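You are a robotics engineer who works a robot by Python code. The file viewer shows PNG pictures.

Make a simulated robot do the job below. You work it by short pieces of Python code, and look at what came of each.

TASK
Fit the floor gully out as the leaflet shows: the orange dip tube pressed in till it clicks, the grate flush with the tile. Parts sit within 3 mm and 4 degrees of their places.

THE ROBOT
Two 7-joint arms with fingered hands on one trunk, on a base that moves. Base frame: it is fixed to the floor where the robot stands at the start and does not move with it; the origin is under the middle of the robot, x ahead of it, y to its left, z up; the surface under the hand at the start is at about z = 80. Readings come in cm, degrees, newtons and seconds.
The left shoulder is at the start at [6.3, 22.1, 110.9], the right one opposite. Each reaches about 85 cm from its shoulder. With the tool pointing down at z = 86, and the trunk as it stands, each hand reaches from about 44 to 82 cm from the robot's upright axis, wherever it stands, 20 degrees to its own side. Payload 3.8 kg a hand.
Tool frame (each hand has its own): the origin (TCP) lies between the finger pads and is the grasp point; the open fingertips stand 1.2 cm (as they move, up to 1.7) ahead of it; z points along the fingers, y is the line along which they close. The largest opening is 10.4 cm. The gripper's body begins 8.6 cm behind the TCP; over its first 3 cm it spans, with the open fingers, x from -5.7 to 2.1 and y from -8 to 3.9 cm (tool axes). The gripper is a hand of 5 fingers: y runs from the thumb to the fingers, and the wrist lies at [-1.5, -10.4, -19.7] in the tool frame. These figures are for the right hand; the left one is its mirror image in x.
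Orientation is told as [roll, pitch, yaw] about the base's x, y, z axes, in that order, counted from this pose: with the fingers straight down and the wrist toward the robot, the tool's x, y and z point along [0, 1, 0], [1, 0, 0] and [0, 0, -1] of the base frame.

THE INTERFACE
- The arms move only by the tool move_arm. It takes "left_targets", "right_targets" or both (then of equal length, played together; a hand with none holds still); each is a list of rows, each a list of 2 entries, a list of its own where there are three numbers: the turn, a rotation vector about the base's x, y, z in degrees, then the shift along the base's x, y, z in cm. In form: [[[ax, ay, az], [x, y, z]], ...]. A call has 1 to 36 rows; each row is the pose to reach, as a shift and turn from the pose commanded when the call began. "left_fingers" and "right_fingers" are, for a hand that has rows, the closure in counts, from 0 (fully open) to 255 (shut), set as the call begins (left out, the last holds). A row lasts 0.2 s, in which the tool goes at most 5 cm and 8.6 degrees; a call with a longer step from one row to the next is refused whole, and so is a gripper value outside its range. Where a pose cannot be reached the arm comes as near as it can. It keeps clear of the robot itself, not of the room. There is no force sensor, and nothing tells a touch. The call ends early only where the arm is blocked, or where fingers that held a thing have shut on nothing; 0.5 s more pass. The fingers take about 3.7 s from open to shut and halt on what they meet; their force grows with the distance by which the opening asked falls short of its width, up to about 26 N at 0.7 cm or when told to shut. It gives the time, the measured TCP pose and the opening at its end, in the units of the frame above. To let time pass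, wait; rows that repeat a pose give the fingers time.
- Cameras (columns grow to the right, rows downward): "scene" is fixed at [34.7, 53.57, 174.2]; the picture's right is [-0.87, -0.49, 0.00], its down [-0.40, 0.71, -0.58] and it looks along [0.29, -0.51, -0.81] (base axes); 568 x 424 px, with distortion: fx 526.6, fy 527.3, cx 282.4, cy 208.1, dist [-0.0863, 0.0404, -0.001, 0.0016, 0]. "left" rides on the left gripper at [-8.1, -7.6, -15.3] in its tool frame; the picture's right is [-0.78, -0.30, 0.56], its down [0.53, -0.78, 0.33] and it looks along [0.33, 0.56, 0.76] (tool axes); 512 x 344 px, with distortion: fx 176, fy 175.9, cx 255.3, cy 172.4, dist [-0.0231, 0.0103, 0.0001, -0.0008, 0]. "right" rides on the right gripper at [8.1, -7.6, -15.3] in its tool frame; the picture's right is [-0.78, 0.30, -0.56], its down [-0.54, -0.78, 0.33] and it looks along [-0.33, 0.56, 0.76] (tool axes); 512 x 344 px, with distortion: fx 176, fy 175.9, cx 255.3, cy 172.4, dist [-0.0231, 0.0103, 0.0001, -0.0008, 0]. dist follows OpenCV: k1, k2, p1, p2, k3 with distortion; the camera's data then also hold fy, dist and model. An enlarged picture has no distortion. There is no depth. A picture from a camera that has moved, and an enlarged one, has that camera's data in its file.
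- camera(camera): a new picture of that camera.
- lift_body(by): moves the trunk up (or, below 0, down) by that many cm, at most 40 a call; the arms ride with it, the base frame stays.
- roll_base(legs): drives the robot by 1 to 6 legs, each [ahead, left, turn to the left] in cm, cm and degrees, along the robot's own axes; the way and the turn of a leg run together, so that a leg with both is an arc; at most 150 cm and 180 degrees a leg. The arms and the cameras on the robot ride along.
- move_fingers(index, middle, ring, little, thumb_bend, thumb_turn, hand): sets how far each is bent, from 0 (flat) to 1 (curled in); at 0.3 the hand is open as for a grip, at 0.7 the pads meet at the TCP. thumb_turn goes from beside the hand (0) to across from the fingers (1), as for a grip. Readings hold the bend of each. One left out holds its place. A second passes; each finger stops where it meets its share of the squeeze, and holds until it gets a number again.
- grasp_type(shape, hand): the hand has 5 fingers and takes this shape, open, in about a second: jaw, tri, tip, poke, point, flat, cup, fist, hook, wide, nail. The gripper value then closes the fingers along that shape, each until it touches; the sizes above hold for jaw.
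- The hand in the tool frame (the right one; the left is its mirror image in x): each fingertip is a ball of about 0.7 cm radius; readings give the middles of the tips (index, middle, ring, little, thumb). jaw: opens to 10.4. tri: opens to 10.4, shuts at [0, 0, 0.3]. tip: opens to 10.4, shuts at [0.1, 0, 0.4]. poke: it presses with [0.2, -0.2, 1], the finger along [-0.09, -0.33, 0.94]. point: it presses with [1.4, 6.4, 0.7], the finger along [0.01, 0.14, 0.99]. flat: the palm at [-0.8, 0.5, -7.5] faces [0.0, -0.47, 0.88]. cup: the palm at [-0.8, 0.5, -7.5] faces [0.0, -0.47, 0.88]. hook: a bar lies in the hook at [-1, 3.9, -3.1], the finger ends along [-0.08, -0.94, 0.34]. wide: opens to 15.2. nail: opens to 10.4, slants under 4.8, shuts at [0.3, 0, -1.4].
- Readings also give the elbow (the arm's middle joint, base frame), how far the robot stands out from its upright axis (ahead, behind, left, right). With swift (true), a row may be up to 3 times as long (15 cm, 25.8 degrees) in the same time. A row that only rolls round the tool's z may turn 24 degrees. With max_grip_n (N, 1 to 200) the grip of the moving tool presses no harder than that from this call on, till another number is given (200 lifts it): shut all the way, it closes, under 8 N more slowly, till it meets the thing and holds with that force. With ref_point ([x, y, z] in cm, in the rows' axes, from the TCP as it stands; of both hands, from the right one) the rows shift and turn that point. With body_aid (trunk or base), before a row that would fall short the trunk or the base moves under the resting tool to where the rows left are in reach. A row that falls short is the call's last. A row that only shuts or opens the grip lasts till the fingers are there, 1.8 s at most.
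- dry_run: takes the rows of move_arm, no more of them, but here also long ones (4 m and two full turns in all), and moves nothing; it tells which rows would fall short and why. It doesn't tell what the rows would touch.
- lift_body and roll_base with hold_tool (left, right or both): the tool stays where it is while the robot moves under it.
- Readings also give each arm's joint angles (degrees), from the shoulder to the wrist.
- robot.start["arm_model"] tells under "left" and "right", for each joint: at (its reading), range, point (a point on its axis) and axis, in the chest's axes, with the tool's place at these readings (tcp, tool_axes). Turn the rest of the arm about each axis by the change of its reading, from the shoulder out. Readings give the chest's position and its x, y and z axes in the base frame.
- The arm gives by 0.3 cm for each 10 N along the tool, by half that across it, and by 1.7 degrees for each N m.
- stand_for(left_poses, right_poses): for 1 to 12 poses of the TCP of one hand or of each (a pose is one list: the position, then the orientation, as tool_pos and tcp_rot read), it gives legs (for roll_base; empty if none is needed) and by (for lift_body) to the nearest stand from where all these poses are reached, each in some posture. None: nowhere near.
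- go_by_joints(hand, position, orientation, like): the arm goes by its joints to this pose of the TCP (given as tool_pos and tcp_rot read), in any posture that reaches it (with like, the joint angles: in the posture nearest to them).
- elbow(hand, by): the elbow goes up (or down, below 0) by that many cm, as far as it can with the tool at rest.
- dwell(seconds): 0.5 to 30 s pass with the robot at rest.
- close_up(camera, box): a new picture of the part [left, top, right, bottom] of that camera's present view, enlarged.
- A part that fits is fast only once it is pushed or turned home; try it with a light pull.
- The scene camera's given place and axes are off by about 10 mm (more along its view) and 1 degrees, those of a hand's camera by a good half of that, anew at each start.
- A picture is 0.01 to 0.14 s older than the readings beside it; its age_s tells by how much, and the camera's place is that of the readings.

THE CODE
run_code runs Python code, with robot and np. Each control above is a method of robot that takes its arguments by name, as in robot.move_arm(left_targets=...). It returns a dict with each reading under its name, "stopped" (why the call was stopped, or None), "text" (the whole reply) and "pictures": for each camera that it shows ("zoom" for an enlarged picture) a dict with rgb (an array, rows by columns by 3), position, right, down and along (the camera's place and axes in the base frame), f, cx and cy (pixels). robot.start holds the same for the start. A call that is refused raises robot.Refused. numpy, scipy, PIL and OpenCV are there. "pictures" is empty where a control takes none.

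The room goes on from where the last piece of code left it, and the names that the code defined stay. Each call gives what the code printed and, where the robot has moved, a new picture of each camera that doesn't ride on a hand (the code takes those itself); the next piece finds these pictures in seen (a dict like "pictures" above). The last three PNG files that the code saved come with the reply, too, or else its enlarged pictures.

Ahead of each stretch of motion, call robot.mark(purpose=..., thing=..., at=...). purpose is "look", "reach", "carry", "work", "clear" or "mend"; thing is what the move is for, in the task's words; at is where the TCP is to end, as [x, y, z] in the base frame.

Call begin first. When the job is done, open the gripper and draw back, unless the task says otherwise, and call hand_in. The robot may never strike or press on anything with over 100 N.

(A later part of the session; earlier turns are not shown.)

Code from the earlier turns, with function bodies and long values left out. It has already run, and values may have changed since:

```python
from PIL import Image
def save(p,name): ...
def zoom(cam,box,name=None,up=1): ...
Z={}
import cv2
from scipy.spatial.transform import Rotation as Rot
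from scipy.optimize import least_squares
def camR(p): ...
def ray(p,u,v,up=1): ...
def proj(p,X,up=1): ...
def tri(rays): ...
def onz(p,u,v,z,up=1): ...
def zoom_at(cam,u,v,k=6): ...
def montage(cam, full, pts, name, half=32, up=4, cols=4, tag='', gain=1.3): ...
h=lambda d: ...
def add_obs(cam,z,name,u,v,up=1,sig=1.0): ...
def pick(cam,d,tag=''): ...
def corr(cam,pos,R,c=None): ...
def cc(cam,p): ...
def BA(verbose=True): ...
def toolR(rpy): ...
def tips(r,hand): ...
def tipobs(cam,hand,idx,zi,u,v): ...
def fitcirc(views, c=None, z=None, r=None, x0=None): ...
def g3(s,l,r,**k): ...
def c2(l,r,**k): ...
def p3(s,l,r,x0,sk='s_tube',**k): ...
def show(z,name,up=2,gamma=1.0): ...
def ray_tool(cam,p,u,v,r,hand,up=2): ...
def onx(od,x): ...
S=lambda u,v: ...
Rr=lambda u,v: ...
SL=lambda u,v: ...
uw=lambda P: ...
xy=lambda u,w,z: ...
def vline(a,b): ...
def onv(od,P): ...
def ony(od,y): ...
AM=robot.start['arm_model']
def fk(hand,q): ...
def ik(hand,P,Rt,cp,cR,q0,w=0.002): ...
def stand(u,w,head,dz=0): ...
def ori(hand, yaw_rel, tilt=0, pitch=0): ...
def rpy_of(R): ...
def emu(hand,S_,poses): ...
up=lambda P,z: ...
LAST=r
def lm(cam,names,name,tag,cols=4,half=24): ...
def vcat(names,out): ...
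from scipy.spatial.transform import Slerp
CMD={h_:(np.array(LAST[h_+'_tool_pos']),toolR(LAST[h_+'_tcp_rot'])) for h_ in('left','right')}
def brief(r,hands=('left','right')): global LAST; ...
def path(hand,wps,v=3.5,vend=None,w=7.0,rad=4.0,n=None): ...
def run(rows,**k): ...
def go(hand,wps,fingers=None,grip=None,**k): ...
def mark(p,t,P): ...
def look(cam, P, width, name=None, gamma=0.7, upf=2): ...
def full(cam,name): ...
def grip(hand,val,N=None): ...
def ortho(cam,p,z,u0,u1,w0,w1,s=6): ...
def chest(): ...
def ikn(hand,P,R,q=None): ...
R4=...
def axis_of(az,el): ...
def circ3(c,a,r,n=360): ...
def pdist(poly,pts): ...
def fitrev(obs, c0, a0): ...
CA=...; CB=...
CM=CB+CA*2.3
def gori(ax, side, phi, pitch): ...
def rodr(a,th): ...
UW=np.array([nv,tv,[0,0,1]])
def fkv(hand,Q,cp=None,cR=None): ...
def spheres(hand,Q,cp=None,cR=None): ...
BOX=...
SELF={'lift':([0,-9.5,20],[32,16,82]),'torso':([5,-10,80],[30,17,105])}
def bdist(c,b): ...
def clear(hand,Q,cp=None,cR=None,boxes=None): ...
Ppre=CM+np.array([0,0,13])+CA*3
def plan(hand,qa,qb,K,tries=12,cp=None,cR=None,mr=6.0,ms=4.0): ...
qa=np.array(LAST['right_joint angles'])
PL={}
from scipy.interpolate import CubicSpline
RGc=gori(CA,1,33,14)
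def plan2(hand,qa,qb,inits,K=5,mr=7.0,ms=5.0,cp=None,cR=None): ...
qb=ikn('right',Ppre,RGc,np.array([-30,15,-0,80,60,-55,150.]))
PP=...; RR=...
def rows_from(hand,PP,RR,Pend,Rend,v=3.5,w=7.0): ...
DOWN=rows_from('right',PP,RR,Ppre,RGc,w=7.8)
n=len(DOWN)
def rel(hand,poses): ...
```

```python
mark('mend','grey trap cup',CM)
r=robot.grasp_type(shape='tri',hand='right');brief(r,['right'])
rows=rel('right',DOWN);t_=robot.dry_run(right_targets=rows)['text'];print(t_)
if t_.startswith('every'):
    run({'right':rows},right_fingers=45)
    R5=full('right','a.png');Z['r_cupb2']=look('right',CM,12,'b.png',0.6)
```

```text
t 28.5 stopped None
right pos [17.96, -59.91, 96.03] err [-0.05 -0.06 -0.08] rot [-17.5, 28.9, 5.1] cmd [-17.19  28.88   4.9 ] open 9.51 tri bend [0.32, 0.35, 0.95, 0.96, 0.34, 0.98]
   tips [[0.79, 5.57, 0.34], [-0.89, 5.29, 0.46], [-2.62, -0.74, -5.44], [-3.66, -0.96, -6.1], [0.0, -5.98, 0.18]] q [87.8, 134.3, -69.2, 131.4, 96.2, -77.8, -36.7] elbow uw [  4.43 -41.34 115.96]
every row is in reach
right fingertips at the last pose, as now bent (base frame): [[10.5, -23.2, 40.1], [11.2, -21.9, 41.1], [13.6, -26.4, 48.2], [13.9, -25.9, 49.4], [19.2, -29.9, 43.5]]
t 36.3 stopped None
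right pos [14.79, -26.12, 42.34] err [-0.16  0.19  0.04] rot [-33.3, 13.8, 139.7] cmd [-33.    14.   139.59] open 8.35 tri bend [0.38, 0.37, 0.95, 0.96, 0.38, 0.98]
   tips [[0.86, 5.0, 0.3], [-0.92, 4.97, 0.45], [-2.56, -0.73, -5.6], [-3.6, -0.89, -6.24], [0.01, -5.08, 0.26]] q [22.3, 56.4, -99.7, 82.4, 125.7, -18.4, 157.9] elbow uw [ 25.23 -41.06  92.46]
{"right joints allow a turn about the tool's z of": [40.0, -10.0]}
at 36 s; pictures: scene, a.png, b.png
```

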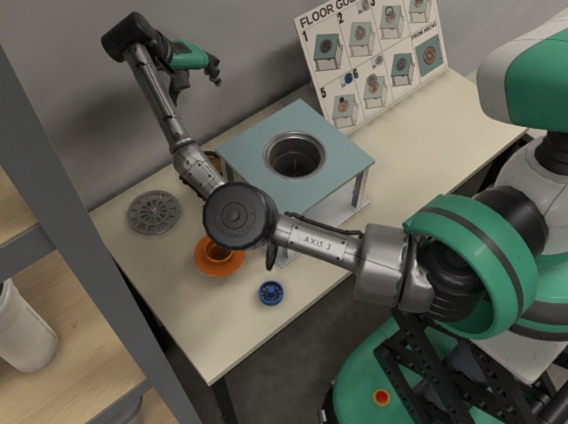

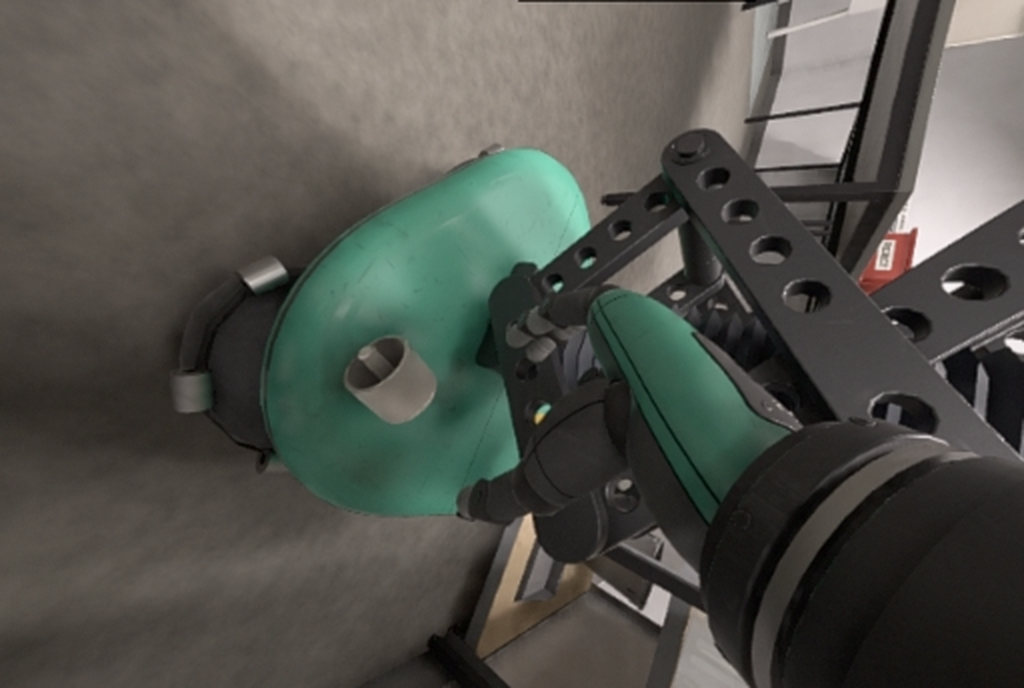

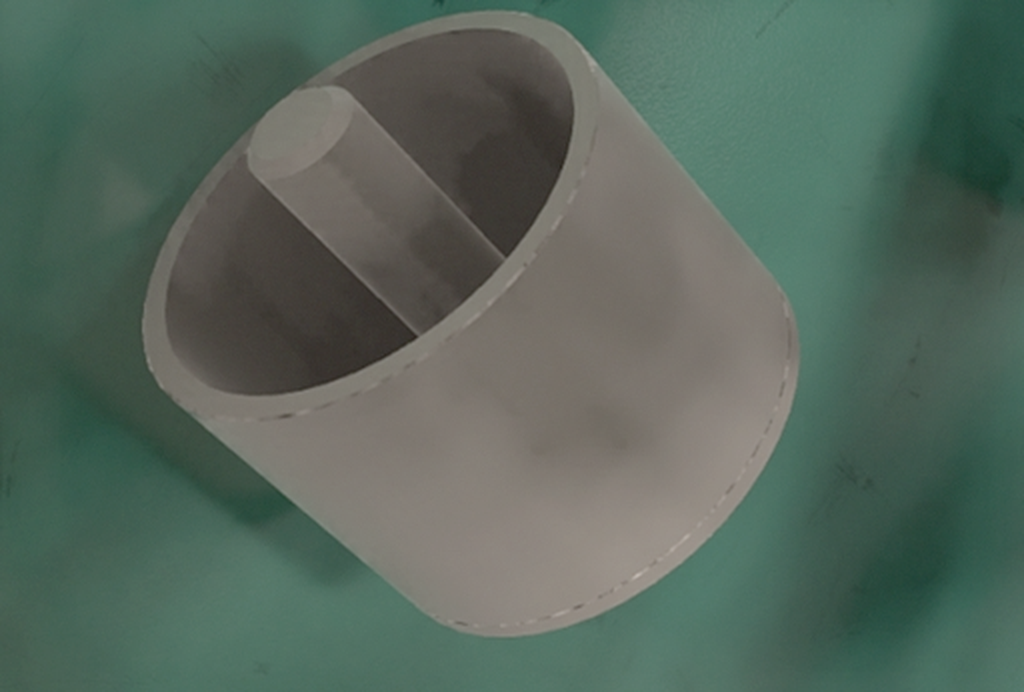

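```python
z=Z['r_cupb'];z2=Z['r_cupb2']
o1=[('right',z,2,4.65,2.88,[(345,429),(385,420),(686,495),(645,505),(420,467),(600,454),(510,432),(580,499)]),('right',z,2,6.05,0,[(531,530)])]
o2=[('right',z2,2,4.7,2.59,[(165,320),(260,395),(400,347),(540,215),(574,105),(490,28),(380,55),(210,195)]),('right',z2,2,6.08,0,[(298,128)]),('right',z2,2,0.3,2.88,[(500,626),(640,574),(745,468),(791,340)]),('right',z2,2,4.66,2.88,[(142,330),(500,11),(210,172),(380,41),(270,419),(527,264)])]
for o_ in(o2,o1+o2):
    CB,CA,e=fitrev(o_,CB,CA);CM=CB+CA*2.3;print(uw(CB),uw(CA),e,'mid',uw(CM))
print(LAST['robot x, y, heading'],LAST['chest position'])
for phi in(25,30,35):
  for pitch in(10,15):
    R=gori(CA,1,phi,pitch);P=CM-[0,0,.15]-R@[0,0,.35]
    rows=path('right',[(P+CA*2.5+[0,0,6],R),(P,R)],v=1.5)
    print(phi,pitch,len(rows),robot.dry_run(right_targets=rows)['text'].split('right fingertips')[0]);ikn('right',P,R)
```

```text
[ 25.25 -13.99  28.75] [-0.34 -0.94 -0.  ] 0.022 mid [ 24.46 -16.16  28.75]
[ 25.24 -13.78  28.43] [-0.33 -0.94  0.01] 0.045 mid [ 24.47 -15.95  28.45]
[15.86, -2.64, -21.8] [18.06, -3.46, 111.48]
25 10 12 right hand would fall short: row 11, 12 (row 11: the arm is stretched; short by 0.4 cm and 0.0 degrees; no clear posture reaches the last pose from here; it does with the base 14.1 cm ahead and 14.1 to the left and the trunk moved by -15.0; with body_aid the robot looks for a place from which the rows are in reach)

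[ 17.  12. -93.  11. 142. -39. 141.] 0.46 elbow [ 25. -22.  82.] wrist [ 29. -25.  49.]
25 15 12 right hand would fall short: row 11, 12 (row 11: the arm would meet the robot's body; short by 0.5 cm and 0.0 degrees; no clear posture reaches the last pose from here; it does with the base 14.1 cm ahead and 14.1 to the left and the trunk moved by -15.0; with body_aid the robot looks for a place from which the rows are in reach)

[ 15.  17. -87.  21. 136. -30. 142.] 0.01 elbow [ 24. -24.  82.] wrist [ 27. -24.  49.]
30 10 12 right hand would fall short: row 10, 11, 12 (row 10: the arm is stretched; short by 0.5 cm and 0.0 degrees; no clear posture reaches the last pose from here; it does with the base 14.1 cm ahead and 14.1 to the left and the trunk moved by -15.0; with body_aid the robot looks for a place from which the rows are in reach)

[ 16.  13. -87.  11. 142. -42. 134.] 1.18 elbow [ 25. -22.  82.] wrist [ 28. -26.  49.]
30 15 12 right hand would fall short: row 11, 12 (row 11: the arm is stretched; short by 0.6 cm and 0.0 degrees; no clear posture reaches the last pose from here; it does with the base 14.1 cm ahead and 14.1 to the left and the trunk moved by -15.0; with body_aid the robot looks for a place from which the rows are in reach)

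[ 14.  12. -82.  11. 141. -38. 128.] 0.51 elbow [ 24. -22.  82.] wrist [ 27. -26.  49.]
35 10 12 right hand would fall short: row 9, 10, 11, 12 (row 9: the arm is stretched; short by 0.5 cm and 0.0 degrees; no clear posture reaches the last pose from here; it does with the base 14.1 cm ahead and 14.1 to the left and the trunk moved by -15.0; with body_aid the robot looks for a place from which the rows are in reach)

[ 14.  13. -71.  11. 130. -46. 128.] 2.03 elbow [ 25. -23.  82.] wrist [ 28. -27.  49.]
35 15 12 right hand would fall short: row 10, 11, 12 (row 10: the arm is stretched; short by 0.8 cm and 0.0 degrees; no clear posture reaches the last pose from here; it does with the base 14.1 cm ahead and 14.1 to the left and the trunk moved by -15.0; with body_aid the robot looks for a place from which the rows are in reach)

[ 14.  13. -82.  11. 145. -41. 121.] 1.37 elbow [ 24. -23.  82.] wrist [ 26. -27.  49.]
at 36 s; pictures: scene
```

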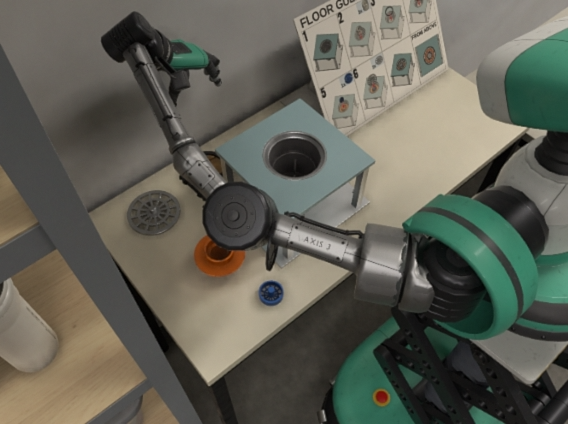

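```python
CB,CA,e=fitrev(o2,CB,CA);CB=CB+xy(0,.08,-.12);CM=CB+CA*2.3;print(uw(CM))
for phi in(20,25,30,35):
  for pitch in(0,5,10,15):
    R=gori(CA,1,phi,pitch);res=[]
    for dz in(-.4,0,.4,.8):
        P=CM+[0,0,dz]-R@[0,0,.35]
        t_=robot.dry_run(right_targets=rel('right',[(P,R)]))['text']
        res.append('ok' if t_.startswith('every') else t_.split('in reach with the trunk moved by')[1][:6] if 'in reach with the trunk moved by' in t_ else 'post' if 'another posture' in t_ else '--')
    print(phi,pitch,res)
```

```text
[ 24.46 -16.08  28.63]
20 0 [' -5.0 ', ' -5.0 ', ' -5.0 ', ' -5.0 ']
20 5 [' -5.0 ', ' -5.0 ', 'ok', 'ok']
20 10 ['--', 'ok', 'ok', 'ok']
20 15 ['--', 'ok', 'ok', 'ok']
25 0 [' -10.0', ' -10.0', ' -10.0', ' -5.0 ']
25 5 [' -5.0 ', ' -5.0 ', ' -5.0 ', ' -5.0 ']
25 10 ['--', 'ok', 'ok', 'ok']
25 15 ['--', '--', 'ok', 'ok']
30 0 [' -10.0', ' -10.0', ' -10.0', ' -10.0']
30 5 [' -10.0', ' -10.0', ' -10.0', ' -5.0 ']
30 10 ['--', ' -5.0 ', ' -5.0 ', 'ok']
30 15 ['--', '--', 'ok', 'ok']
35 0 [' -10.0', ' -10.0', ' -10.0', ' -10.0']
35 5 [' -10.0', ' -10.0', ' -10.0', ' -10.0']
35 10 ['--', ' -10.0', ' -10.0', ' -5.0 ']
35 15 ['--', '--', ' -5.0 ', ' -5.0 ']
at 36 s; pictures: scene
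```

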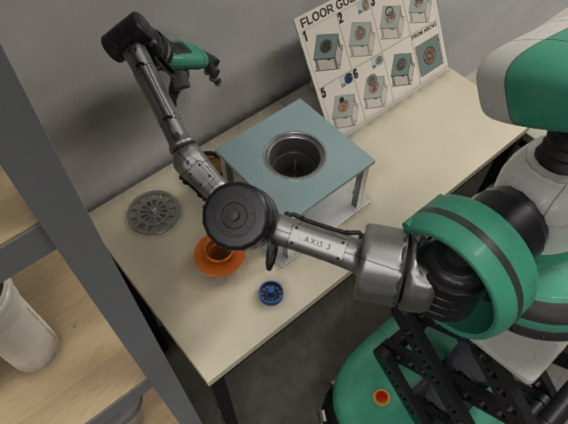

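```python
mark('mend','grey trap cup',CM)
def sync(r,hands=('left','right')):
    for h_ in hands: CMD[h_]=(np.array(r[h_+'_tool_pos']),toolR(r[h_+'_tcp_rot']))
r=robot.lift_body(by=-7)
for h_ in CMD: CMD[h_]=(CMD[h_][0]-[0,0,7],CMD[h_][1])
brief(r);print(r['chest position'],r['chest axes'],r['robot x, y, heading'])
print(robot.dry_run(right_targets=[[[0,0,0],[0,0,0]]],left_targets=[[[0,0,0],[0,0,0]]])['text'])
for h_ in CMD: print(CMD[h_][0]+np.array(r[h_+'_fingertips'])@CMD[h_][1].T)
Z['r_cupb3']=look('right',CM+[0,0,.5],15,'b.png',0.6)
```

```text
t 37.8 stopped None
left pos [84.69, -3.16, 96.17] err [-0.   -0.26  0.17] rot [8.1, 0.1, -106.4] cmd [   8.     0.  -106.6] open 10.37 jaw bend [0.3, 0.3, 0.3, 0.3, 0.3, 0.97]
   tips [[-0.56, 5.75, 0.3], [1.12, 5.91, 0.4], [2.8, 5.98, 0.03], [4.24, 5.72, -1.93], [0.07, -5.84, 0.15]] q [90.1, 31.5, -24.8, 63.3, 79.2, -107.4, -63.6] elbow uw [50.05 39.64 97.66]
right pos [14.74, -26.27, 35.38] err [-0.21  0.04  0.08] rot [-33.3, 13.9, 139.8] cmd [-33.    14.   139.59] open 8.35 tri bend [0.38, 0.37, 0.95, 0.96, 0.38, 0.98]
   tips [[0.86, 5.0, 0.3], [-0.92, 4.97, 0.45], [-2.56, -0.73, -5.6], [-3.6, -0.89, -6.24], [0.01, -5.08, 0.26]] q [6.6, 58.7, -74.1, 86.9, 103.4, -23.2, 168.6] elbow uw [ 22.44 -41.73  85.1 ]
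[20.84, -4.56, 103.57] [[0.8882, -0.3555, -0.2911], [0.3717, 0.9284, 0.0001], [0.2702, -0.1083, 0.9567]] [15.85, -2.64, -21.8]
every row is in reach
left fingertips at the last pose, as now bent (base frame): [[82.6, -8.5, 95.6], [84.2, -9.1, 95.7], [85.7, -9.6, 96.4], [87.0, -9.7, 98.4], [86.4, 2.5, 95.7]]
right fingertips at the last pose, as now bent (base frame): [[10.9, -23.6, 33.4], [11.7, -22.3, 34.2], [13.6, -26.5, 41.3], [13.9, -26.0, 42.4], [18.7, -29.4, 36.3]]
[[82.56 -8.27 95.62]
 [84.12 -8.9  95.76]
 [85.65 -9.43 96.36]
 [86.83 -9.51 98.5 ]
 [86.45  2.67 95.86]]
[[ 11.02 -23.71  33.39]
 [ 11.91 -22.39  34.22]
 [ 13.78 -26.51  41.39]
 [ 14.03 -26.03  42.49]
 [ 18.83 -29.44  36.31]]
at 38 s; pictures: scene, b.png
```

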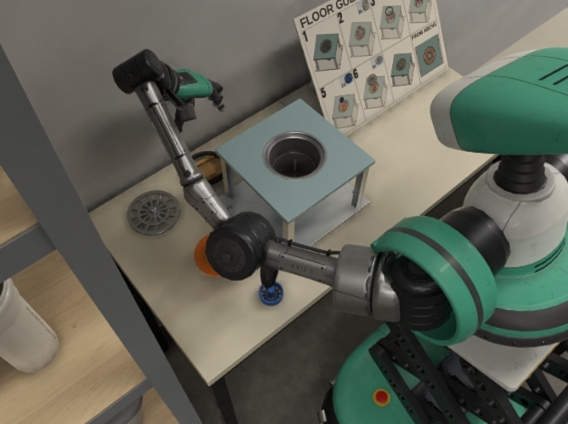

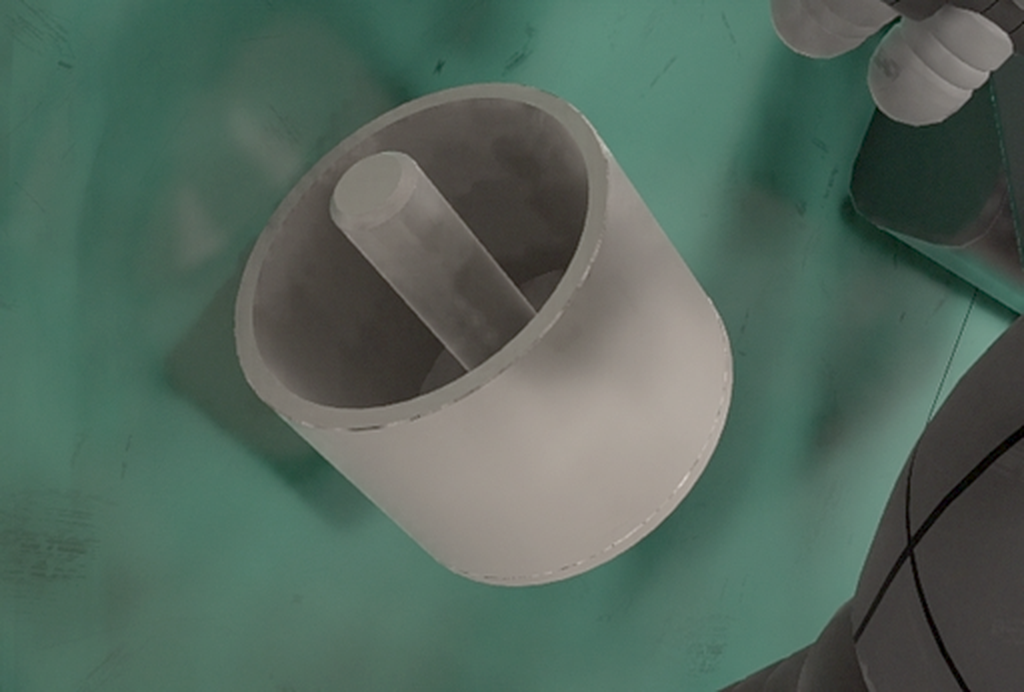

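```python
z3=Z['r_cupb3']
o3=[('right',z3,2,4.7,2.59,[(252,320),(350,409),(470,369),(560,280),(590,180),(495,97),(400,122),(285,228)]),('right',z3,2,6.08,0,[(369,184)]),('right',z3,2,0.3,2.88,[(510,579),(620,542),(700,450),(725,360)]),('right',z3,2,4.66,2.88,[(234,325),(495,83),(400,106),(345,429),(580,283)])]
for o_ in(o3,o2+o3):
    CB,CA,e=fitrev(o_,CB,CA);CM=CB+CA*2.3;print(uw(CB),uw(CA),e,'mid',uw(CM))
for phi,pitch in[(35,5),(35,8),(32,6)]:
    R=gori(CA,1,phi,pitch);P=CB+CA*2.95-R@[0,0,.33]
    rows=path('right',[(P+CA*1.2+[0,0,3],R),(P,R)],v=1.2)
    print(phi,pitch,len(rows),robot.dry_run(right_targets=rows)['text'])
    q=np.array(LAST['right_joint angles'])
    for rw in rows[1::2]+rows[-1:]:
        q,e,pts=ik('right',CMD['right'][0]+rw[1],Rot.from_rotvec(rw[0],degrees=True).as_matrix()@CMD['right'][1],*chest(),q)
        print('   ',q.round(),round(e,2),uw(pts[3]).round(1),{k:round(float(v.min()),1) for k,v in clear('right',q).items() if v.min()<6})
print({k:round(float(v.min()),1) for k,v in clear('left',np.array(LAST['left_joint angles']),boxes=BOX).items() if v.min()<10})
```

```text
[ 25.24 -13.9   28.74] [-0.35 -0.94 -0.01] 0.026 mid [ 24.44 -16.05  28.72]
[ 25.24 -14.01  28.81] [-0.35 -0.94 -0.  ] 0.032 mid [ 24.45 -16.17  28.8 ]
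35 5 8 every row is in reach
right fingertips at the last pose, as now bent (base frame): [[12.1, -21.6, 27.9], [13.0, -20.5, 28.8], [15.4, -25.6, 35.1], [15.8, -25.2, 36.2], [20.0, -27.8, 29.2]]
    [  7.  56. -72.  82. 107. -28. 165.] 0.0 [ 22.4 -41.2  83.7] {'side': 0.5, 'lift': 5.8}
    [  9.  49. -70.  71. 113. -37. 160.] 0.0 [ 22.6 -38.8  81.2] {'side': -0.1, 'lift': 5.3}
    [ 10.  43. -69.  63. 114. -40. 156.] 0.0 [ 22.9 -36.7  79.3] {'side': 0.2, 'lift': 4.5}
    [ 10.  41. -69.  60. 114. -40. 155.] 0.0 [ 23.  -35.9  78.7] {'side': 0.6, 'lift': 4.2}
    [ 10.  41. -69.  60. 114. -40. 155.] 0.0 [ 23.  -35.9  78.7] {'side': 0.6, 'lift': 4.2}
35 8 8 every row is in reach
right fingertips at the last pose, as now bent (base frame): [[12.1, -21.7, 27.6], [13.0, -20.5, 28.5], [15.1, -25.3, 35.1], [15.5, -24.9, 36.2], [19.9, -27.8, 29.5]]
    [  7.  56. -73.  82. 107. -27. 165.] 0.0 [ 22.3 -41.3  83.8] {'side': 0.5, 'lift': 5.7}
    [  7.  50. -70.  73. 112. -33. 159.] 0.0 [ 22.2 -39.1  81.5] {'side': -0.0, 'lift': 5.2}
    [  8.  44. -69.  65. 113. -36. 156.] 0.0 [ 22.4 -37.1  79.7] {'side': 0.1, 'lift': 4.5}
    [  9.  42. -69.  62. 113. -36. 155.] 0.0 [ 22.5 -36.3  79. ] {'side': 0.4, 'lift': 4.2}
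    [  9.  42. -69.  62. 113. -36. 155.] 0.0 [ 22.5 -36.3  79. ] {'side': 0.4, 'lift': 4.2}
32 6 8 every row is in reach
right fingertips at the last pose, as now bent (base frame): [[12.0, -21.7, 27.9], [13.0, -20.5, 28.7], [15.5, -25.2, 35.2], [16.0, -24.8, 36.3], [20.0, -27.8, 29.3]]
    [  8.  56. -74.  83. 105. -27. 169.] 0.0 [ 22.6 -41.3  83.8] {'side': 0.6, 'lift': 5.7}
    [ 10.  50. -73.  74. 109. -34. 166.] 0.0 [ 23.  -39.2  81.5] {'side': -0.1, 'lift': 5.0}
    [ 11.  45. -72.  66. 110. -36. 164.] 0.0 [ 23.2 -37.2  79.7] {'side': -0.0, 'lift': 4.3}
    [ 11.  43. -72.  64. 110. -37. 162.] 0.0 [ 23.3 -36.4  79.1] {'side': 0.3, 'lift': 4.0}
    [ 11.  43. -72.  64. 110. -37. 162.] 0.0 [ 23.3 -36.4  79.1] {'side': 0.3, 'lift': 4.0}
{'table': 9.8, 'stand': 2.1, 'wall': 3.2}
at 38 s; pictures: scene
```

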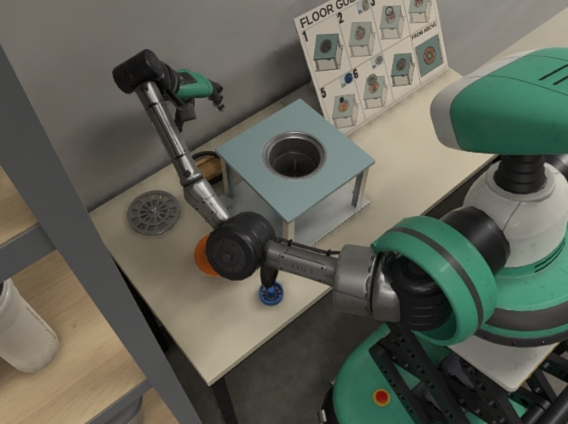

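```python
z=zoom('scene',[400,100,568,226]);q=cc('scene',z)
for zz in(74,75,76,77): print(zz,uw(onz(q,848,222,zz,2)),uw(onz(q,905,262,zz,2)),uw(onz(cc('right',R4),200,346,zz,2)))
Pl,Rl,pl=fkv('left',np.array(LAST['left_joint angles']))
z=look('scene',pl[0,3],30);q=cc('scene',z);im=cv2.resize((255*(z['rgb']/255.)**.6).astype('uint8'),None,fx=2,fy=2)
c,r_=spheres('left',np.array(LAST['left_joint angles']))
for ci,ri in zip(c[0]@UW,r_):
    a,b=proj(q,ci,2)[0];cv2.circle(im,(int(a),int(b)),int(2*ri*q['f']/((ci-q['position'])@q['along'])),(255,0,0),1);cv2.circle(im,(int(a),int(b)),3,(255,0,0),-1)
Image.fromarray(im).save('a.png')
```

```text
74 [ 41.81 -44.6   74.  ] [ 39.15 -44.52  74.  ] [ 22.8 -43.6  74. ]
75 [ 41.51 -43.5   75.  ] [ 38.88 -43.42  75.  ] [ 23.06 -43.44  75.  ]
76 [ 41.21 -42.41  76.  ] [ 38.61 -42.33  76.  ] [ 23.31 -43.29  76.  ]
77 [ 40.91 -41.32  77.  ] [ 38.34 -41.24  77.  ] [ 23.57 -43.13  77.  ]
at 38 s; pictures: a.png
```

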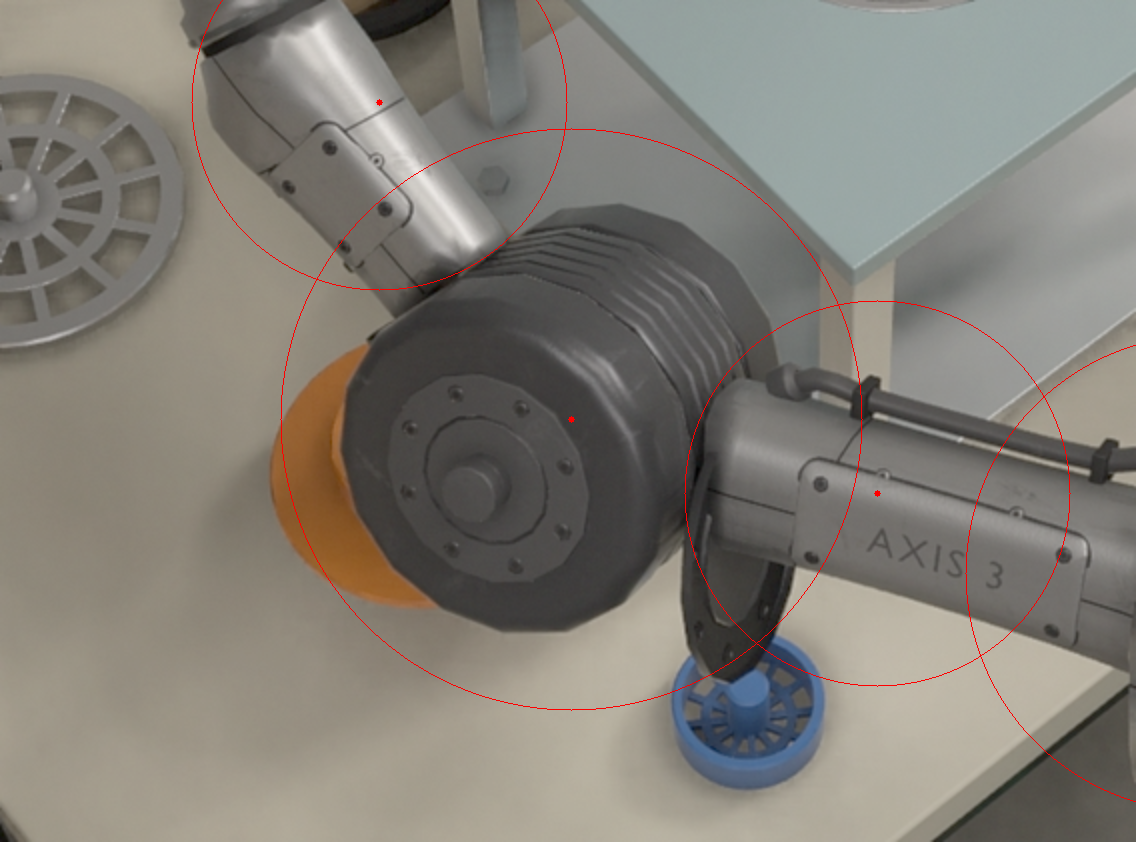

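```python
CB=CB+xy(0,.08,-.06)
RGc=gori(CA,1,35,5);P=CB+CA*2.95-RGc@[0,0,.33]-[0,0,.08]
err=np.array([-0.18,0.1,0.06])
mark('mend','grey trap cup',P)
go('right',[(P-err+CA*1.2+[0,0,3],RGc),(P-err,RGc)],v=1.2)
tp=tips(LAST,'right')
def cupco(X): d=X-CB;return np.array([d@CA,d@np.cross([0,0,1],CA),d[2]])
print([cupco(tp[i]) for i in(0,1,4)])
Z['r_cupb4']=look('right',CM+[0,0,.5],17,'b.png',0.6)
```

```text
t 39.9 stopped None
right pos [16.23, -24.61, 28.86] err [-0.18  0.06 -0.  ] rot [-35.4, 4.8, 138.4] cmd [-35.     5.   138.17] open 8.35 tri bend [0.38, 0.37, 0.95, 0.96, 0.38, 0.98]
   tips [[0.86, 5.0, 0.3], [-0.92, 4.97, 0.45], [-2.56, -0.73, -5.6], [-3.6, -0.89, -6.24], [0.01, -5.08, 0.26]] q [10.3, 40.3, -68.5, 58.5, 114.3, -41.2, 154.3] elbow uw [ 23.24 -35.52  78.61]
{"right joints allow a turn about the tool's z of": [30.0, 0.0]}
[array([ 3.72, -4.92, -1.05]), array([ 2.18, -4.97, -0.14]), array([3.01, 5.08, 0.32])]
at 40 s; pictures: scene, b.png
```

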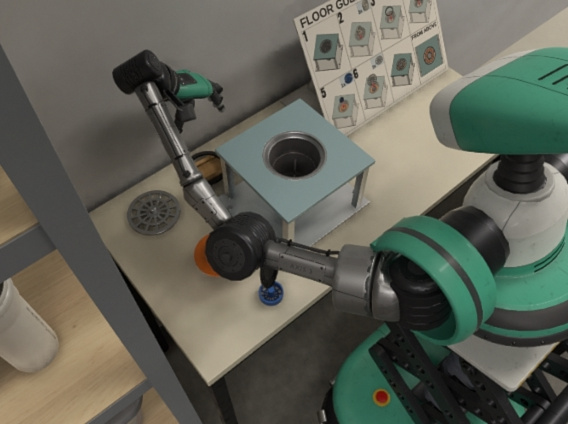

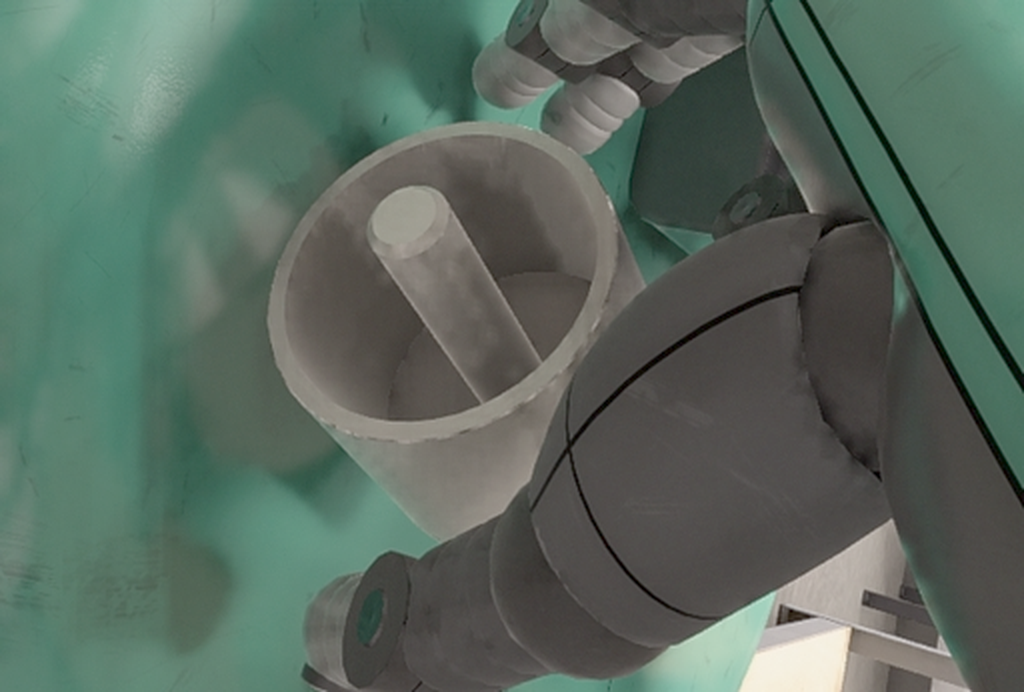

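```python
z4=Z['r_cupb4']
o4=[('right',z4,2,4.7,2.59,[(284,318),(400,421),(490,399),(570,330),(597,235),(485,136),(390,163),(320,225)]),('right',z4,2,6.08,0,[(404,217)]),('right',z4,2,4.66,2.88,[(268,320),(485,122),(390,147),(400,441)])]
for o_ in(o4,o2+o3+o4):
    c,a,e=fitrev(o_,CB,CA);print(cupco(c+a*3),uw(a),e)
if np.abs(cupco(c+a*3)-[3,0,0]).max()<0.35:
    grip('right',255,8)
    za=look('right',CMD['right'][0],17,'a.png',0.6)
    go('right',[(CMD['right'][0]+[0,0,1.0],None)],v=.6)
    zb=look('right',CMD['right'][0],17,'b.png',0.6)
```

```text
[2.98 0.08 0.08] [-0.36 -0.93 -0.03] 0.028
[3.07 0.05 0.07] [-0.35 -0.94 -0.01] 0.047
t 42.0 stopped None
right pos [16.22, -24.63, 28.87] err [-0.19  0.04  0.01] rot [-35.3, 4.8, 138.4] cmd [-35.     5.   138.17] open 5.08 tri bend [0.52, 0.51, 0.99, 1.0, 0.49, 1.0]
   tips [[0.92, 3.17, 0.39], [-0.93, 3.23, 0.39], [-2.44, -0.66, -6.13], [-3.59, -0.78, -6.68], [0.0, -3.48, 0.29]] q [10.3, 40.3, -68.6, 58.6, 114.2, -41.1, 154.4] elbow uw [ 23.24 -35.52  78.61]
{"right joints allow a turn about the tool's z of": [40.0, -10.0]}
t 43.2 stopped None
right pos [16.32, -24.61, 29.79] err [-0.09  0.06 -0.07] rot [-35.3, 4.8, 138.4] cmd [-35.     5.   138.17] open 5.07 tri bend [0.52, 0.51, 1.0, 1.0, 0.49, 1.0]
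   tips [[0.92, 3.17, 0.39], [-0.93, 3.23, 0.39], [-2.52, -0.46, -6.64], [-3.7, -0.46, -7.06], [0.0, -3.48, 0.29]] q [10.0, 42.8, -69.1, 62.8, 113.3, -40.1, 156.8] elbow uw [ 23.24 -36.66  79.27]
{"right joints allow a turn about the tool's z of": [50.0, -20.0]}
at 43 s; pictures: scene, a.png, b.png
```

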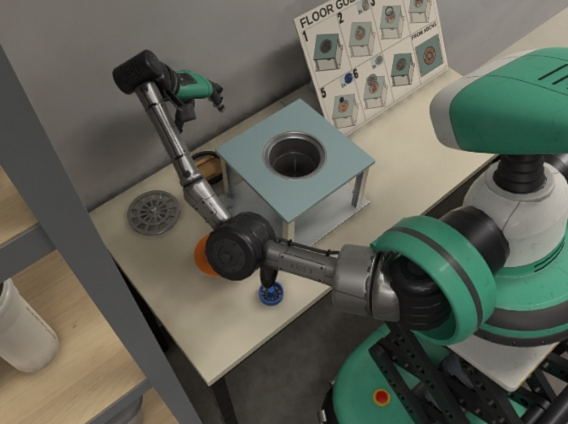

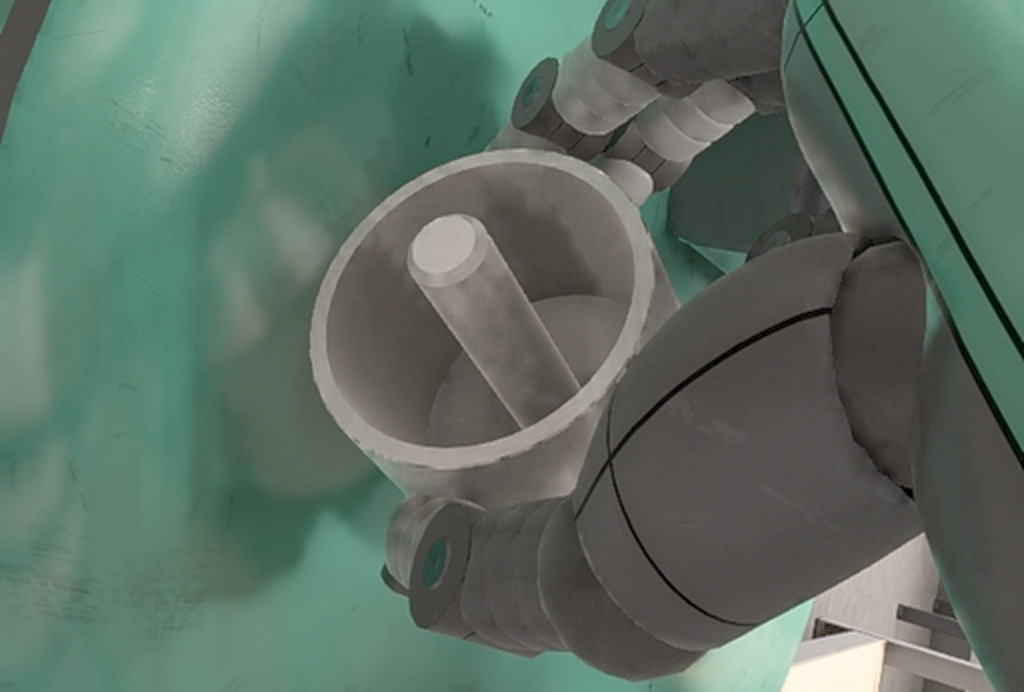

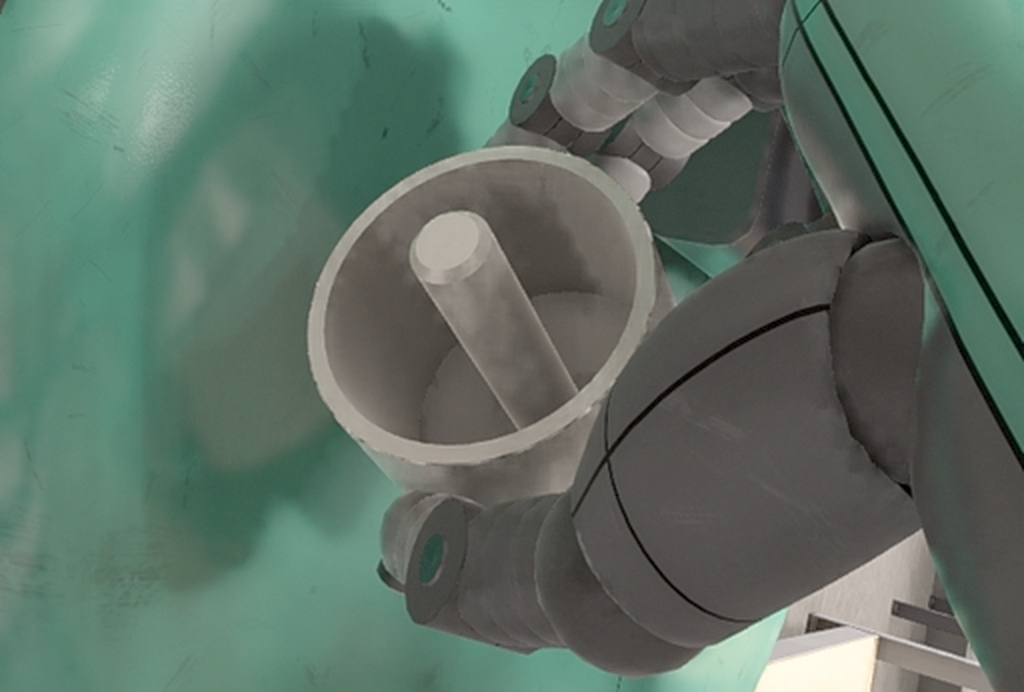

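```python
BX=[170,165,320,266]
za=zoom('right',BX)
r=robot.dwell(seconds=3);brief(r,['right'])
zb=zoom('right',BX)
def both(za,zb,name):
    g=lambda z:cv2.cvtColor((255*(z['rgb']/255.)**.6).astype('uint8'),cv2.COLOR_RGB2GRAY)
    Image.fromarray(cv2.resize(np.dstack([g(za),g(zb),g(zb)]),None,fx=2,fy=2,interpolation=cv2.INTER_CUBIC)).save(name)
both(za,zb,'a.png');show(zb,'b.png',2,.6)
```

```text
t 46.2 stopped None
right pos [16.34, -24.59, 29.79] err [-0.07  0.08 -0.07] rot [-35.3, 4.8, 138.4] cmd [-35.     5.   138.17] open 5.07 tri bend [0.52, 0.51, 1.0, 1.0, 0.49, 1.0]
   tips [[0.92, 3.17, 0.39], [-0.93, 3.23, 0.39], [-2.52, -0.46, -6.64], [-3.7, -0.46, -7.06], [0.0, -3.48, 0.29]] q [9.9, 42.8, -69.0, 62.7, 113.3, -40.1, 156.7] elbow uw [ 23.24 -36.66  79.27]
at 46 s; pictures: scene, a.png, b.png
```

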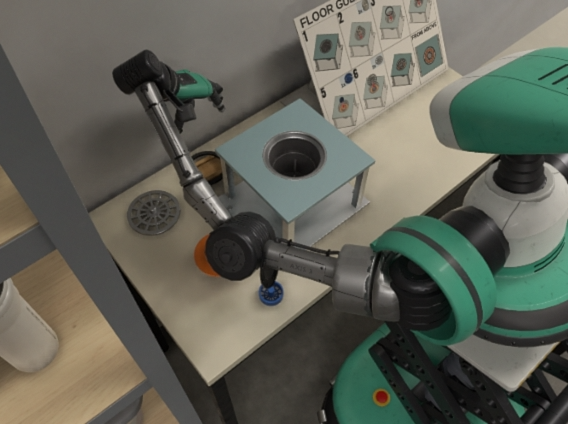

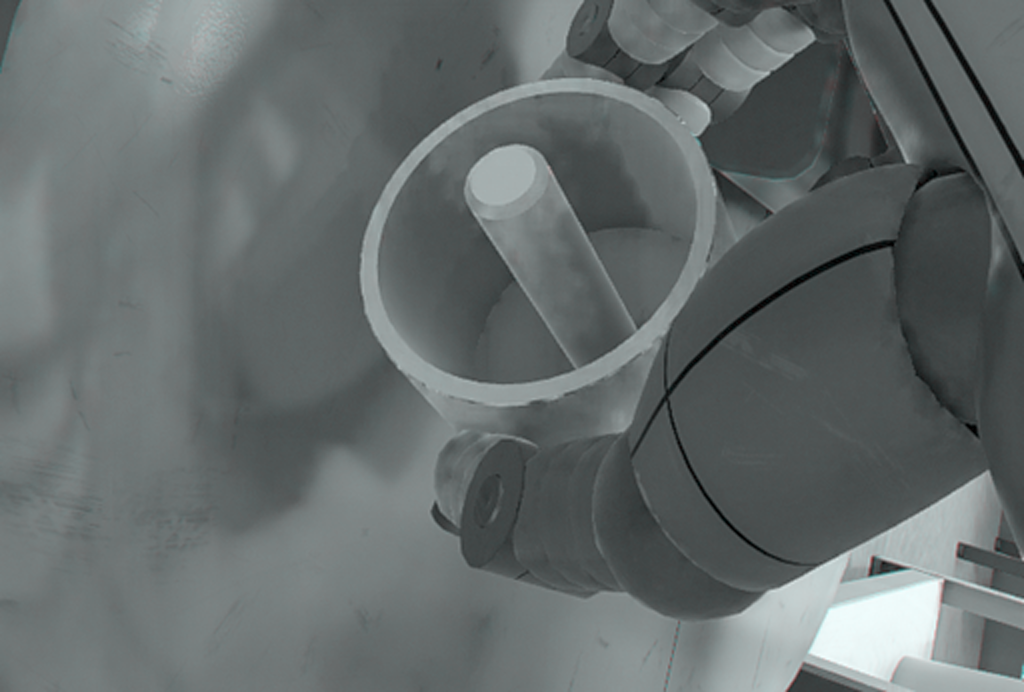

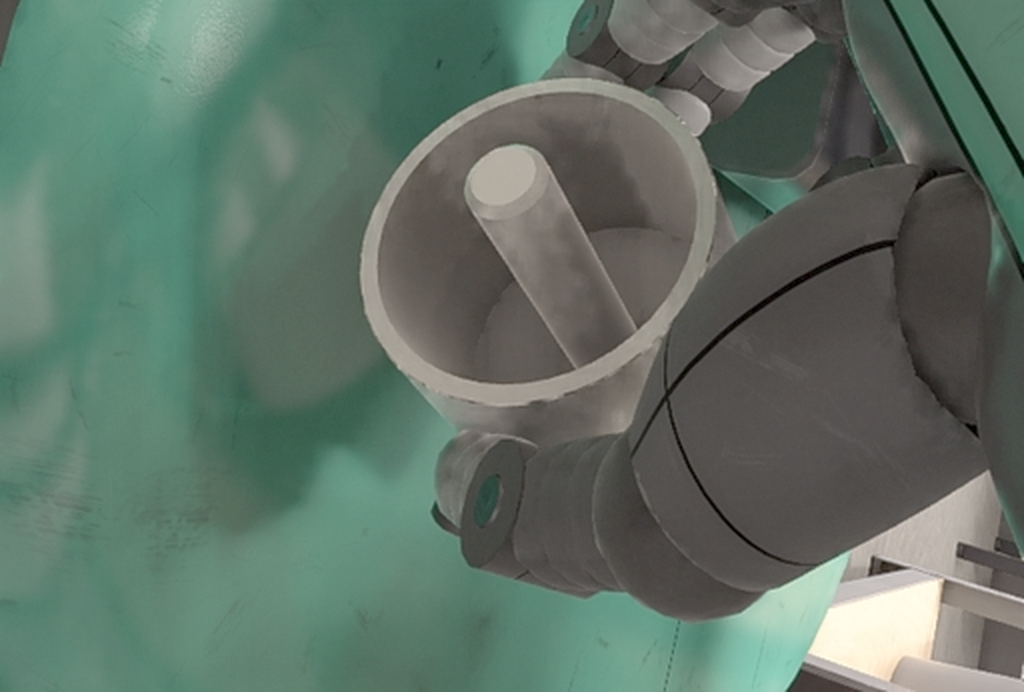

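```python
mark('mend','grey trap cup',xy(58,-4,83))
go('right',[(CMD['right'][0]+xy(0,-2,.3),None)],v=1)
r=robot.lift_body(by=7)
if not r['stopped']:
    for h_ in CMD: CMD[h_]=(CMD[h_][0]+[0,0,7],CMD[h_][1])
brief(r);print(r['chest position'],r['chest axes'],r['robot x, y, heading'],r['trunk travel left (down, up)'])
def cmd_check(fix=False):
    d=robot.dry_run(right_targets=[[[0,0,0],[0,0,0]]],left_targets=[[[0,0,0],[0,0,0]]])
    for h_ in CMD:
        e=(np.array(d[h_+' fingertips at the last pose, as now bent (base frame)'])-(CMD[h_][0]+np.array(LAST[h_+'_fingertips'])@CMD[h_][1].T)).mean(0);print(h_,'cmd offset',e)
        if fix: CMD[h_]=(CMD[h_][0]+e,CMD[h_][1])
cmd_check(True)
zc=zoom('right',BX);both(zb,zc,'a.png')
```

```text
t 47.5 stopped None
right pos [15.56, -26.56, 30.22] err [-0.12 -0.03  0.05] rot [-35.3, 4.8, 138.4] cmd [-35.     5.   138.17] open 5.07 tri bend [0.52, 0.51, 1.0, 1.0, 0.49, 1.0]
   tips [[0.92, 3.17, 0.39], [-0.93, 3.23, 0.39], [-2.52, -0.46, -6.64], [-3.7, -0.46, -7.06], [0.0, -3.48, 0.29]] q [9.1, 44.5, -67.5, 62.4, 114.8, -41.8, 154.3] elbow uw [ 22.82 -36.94  79.91]
{"right joints allow a turn about the tool's z of": [40.0, -30.0]}
t 49.0 stopped None
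left pos [84.89, -3.18, 102.77] err [ 0.2  -0.28 -0.23] rot [7.5, -0.2, -106.4] cmd [   8.     0.  -106.6] open 10.37 jaw bend [0.3, 0.3, 0.3, 0.3, 0.3, 0.97]
   tips [[-0.56, 5.75, 0.3], [1.12, 5.91, 0.4], [2.8, 5.98, 0.03], [4.24, 5.72, -1.93], [0.07, -5.84, 0.15]] q [86.4, 23.5, -17.9, 51.1, 67.1, -108.6, -71.5] elbow uw [ 49.24  36.31 106.6 ]
right pos [15.56, -26.47, 37.2] err [-0.12  0.06  0.04] rot [-35.1, 4.8, 138.1] cmd [-35.     5.   138.17] open 5.02 tri bend [0.51, 0.51, 1.0, 1.0, 0.49, 1.0]
   tips [[0.77, 3.1, 0.5], [-0.93, 3.23, 0.39], [-2.54, -0.39, -6.49], [-3.7, -0.46, -7.06], [0.0, -3.63, 0.36]] q [-4.6, 33.9, -40.1, 55.6, 92.3, -55.3, 156.8] elbow uw [ 17.22 -33.26  85.78]
[18.25, -3.45, 111.34] [[0.9117, -0.3651, -0.1886], [0.3718, 0.9283, 0.0], [0.1751, -0.0701, 0.9821]] [15.86, -2.64, -21.8] [-18.9, 26.7]
left cmd offset [ 0.06 -0.19 -0.06]
right cmd offset [-0.18  0.05 -0.01]
at 49 s; pictures: scene, a.png
```

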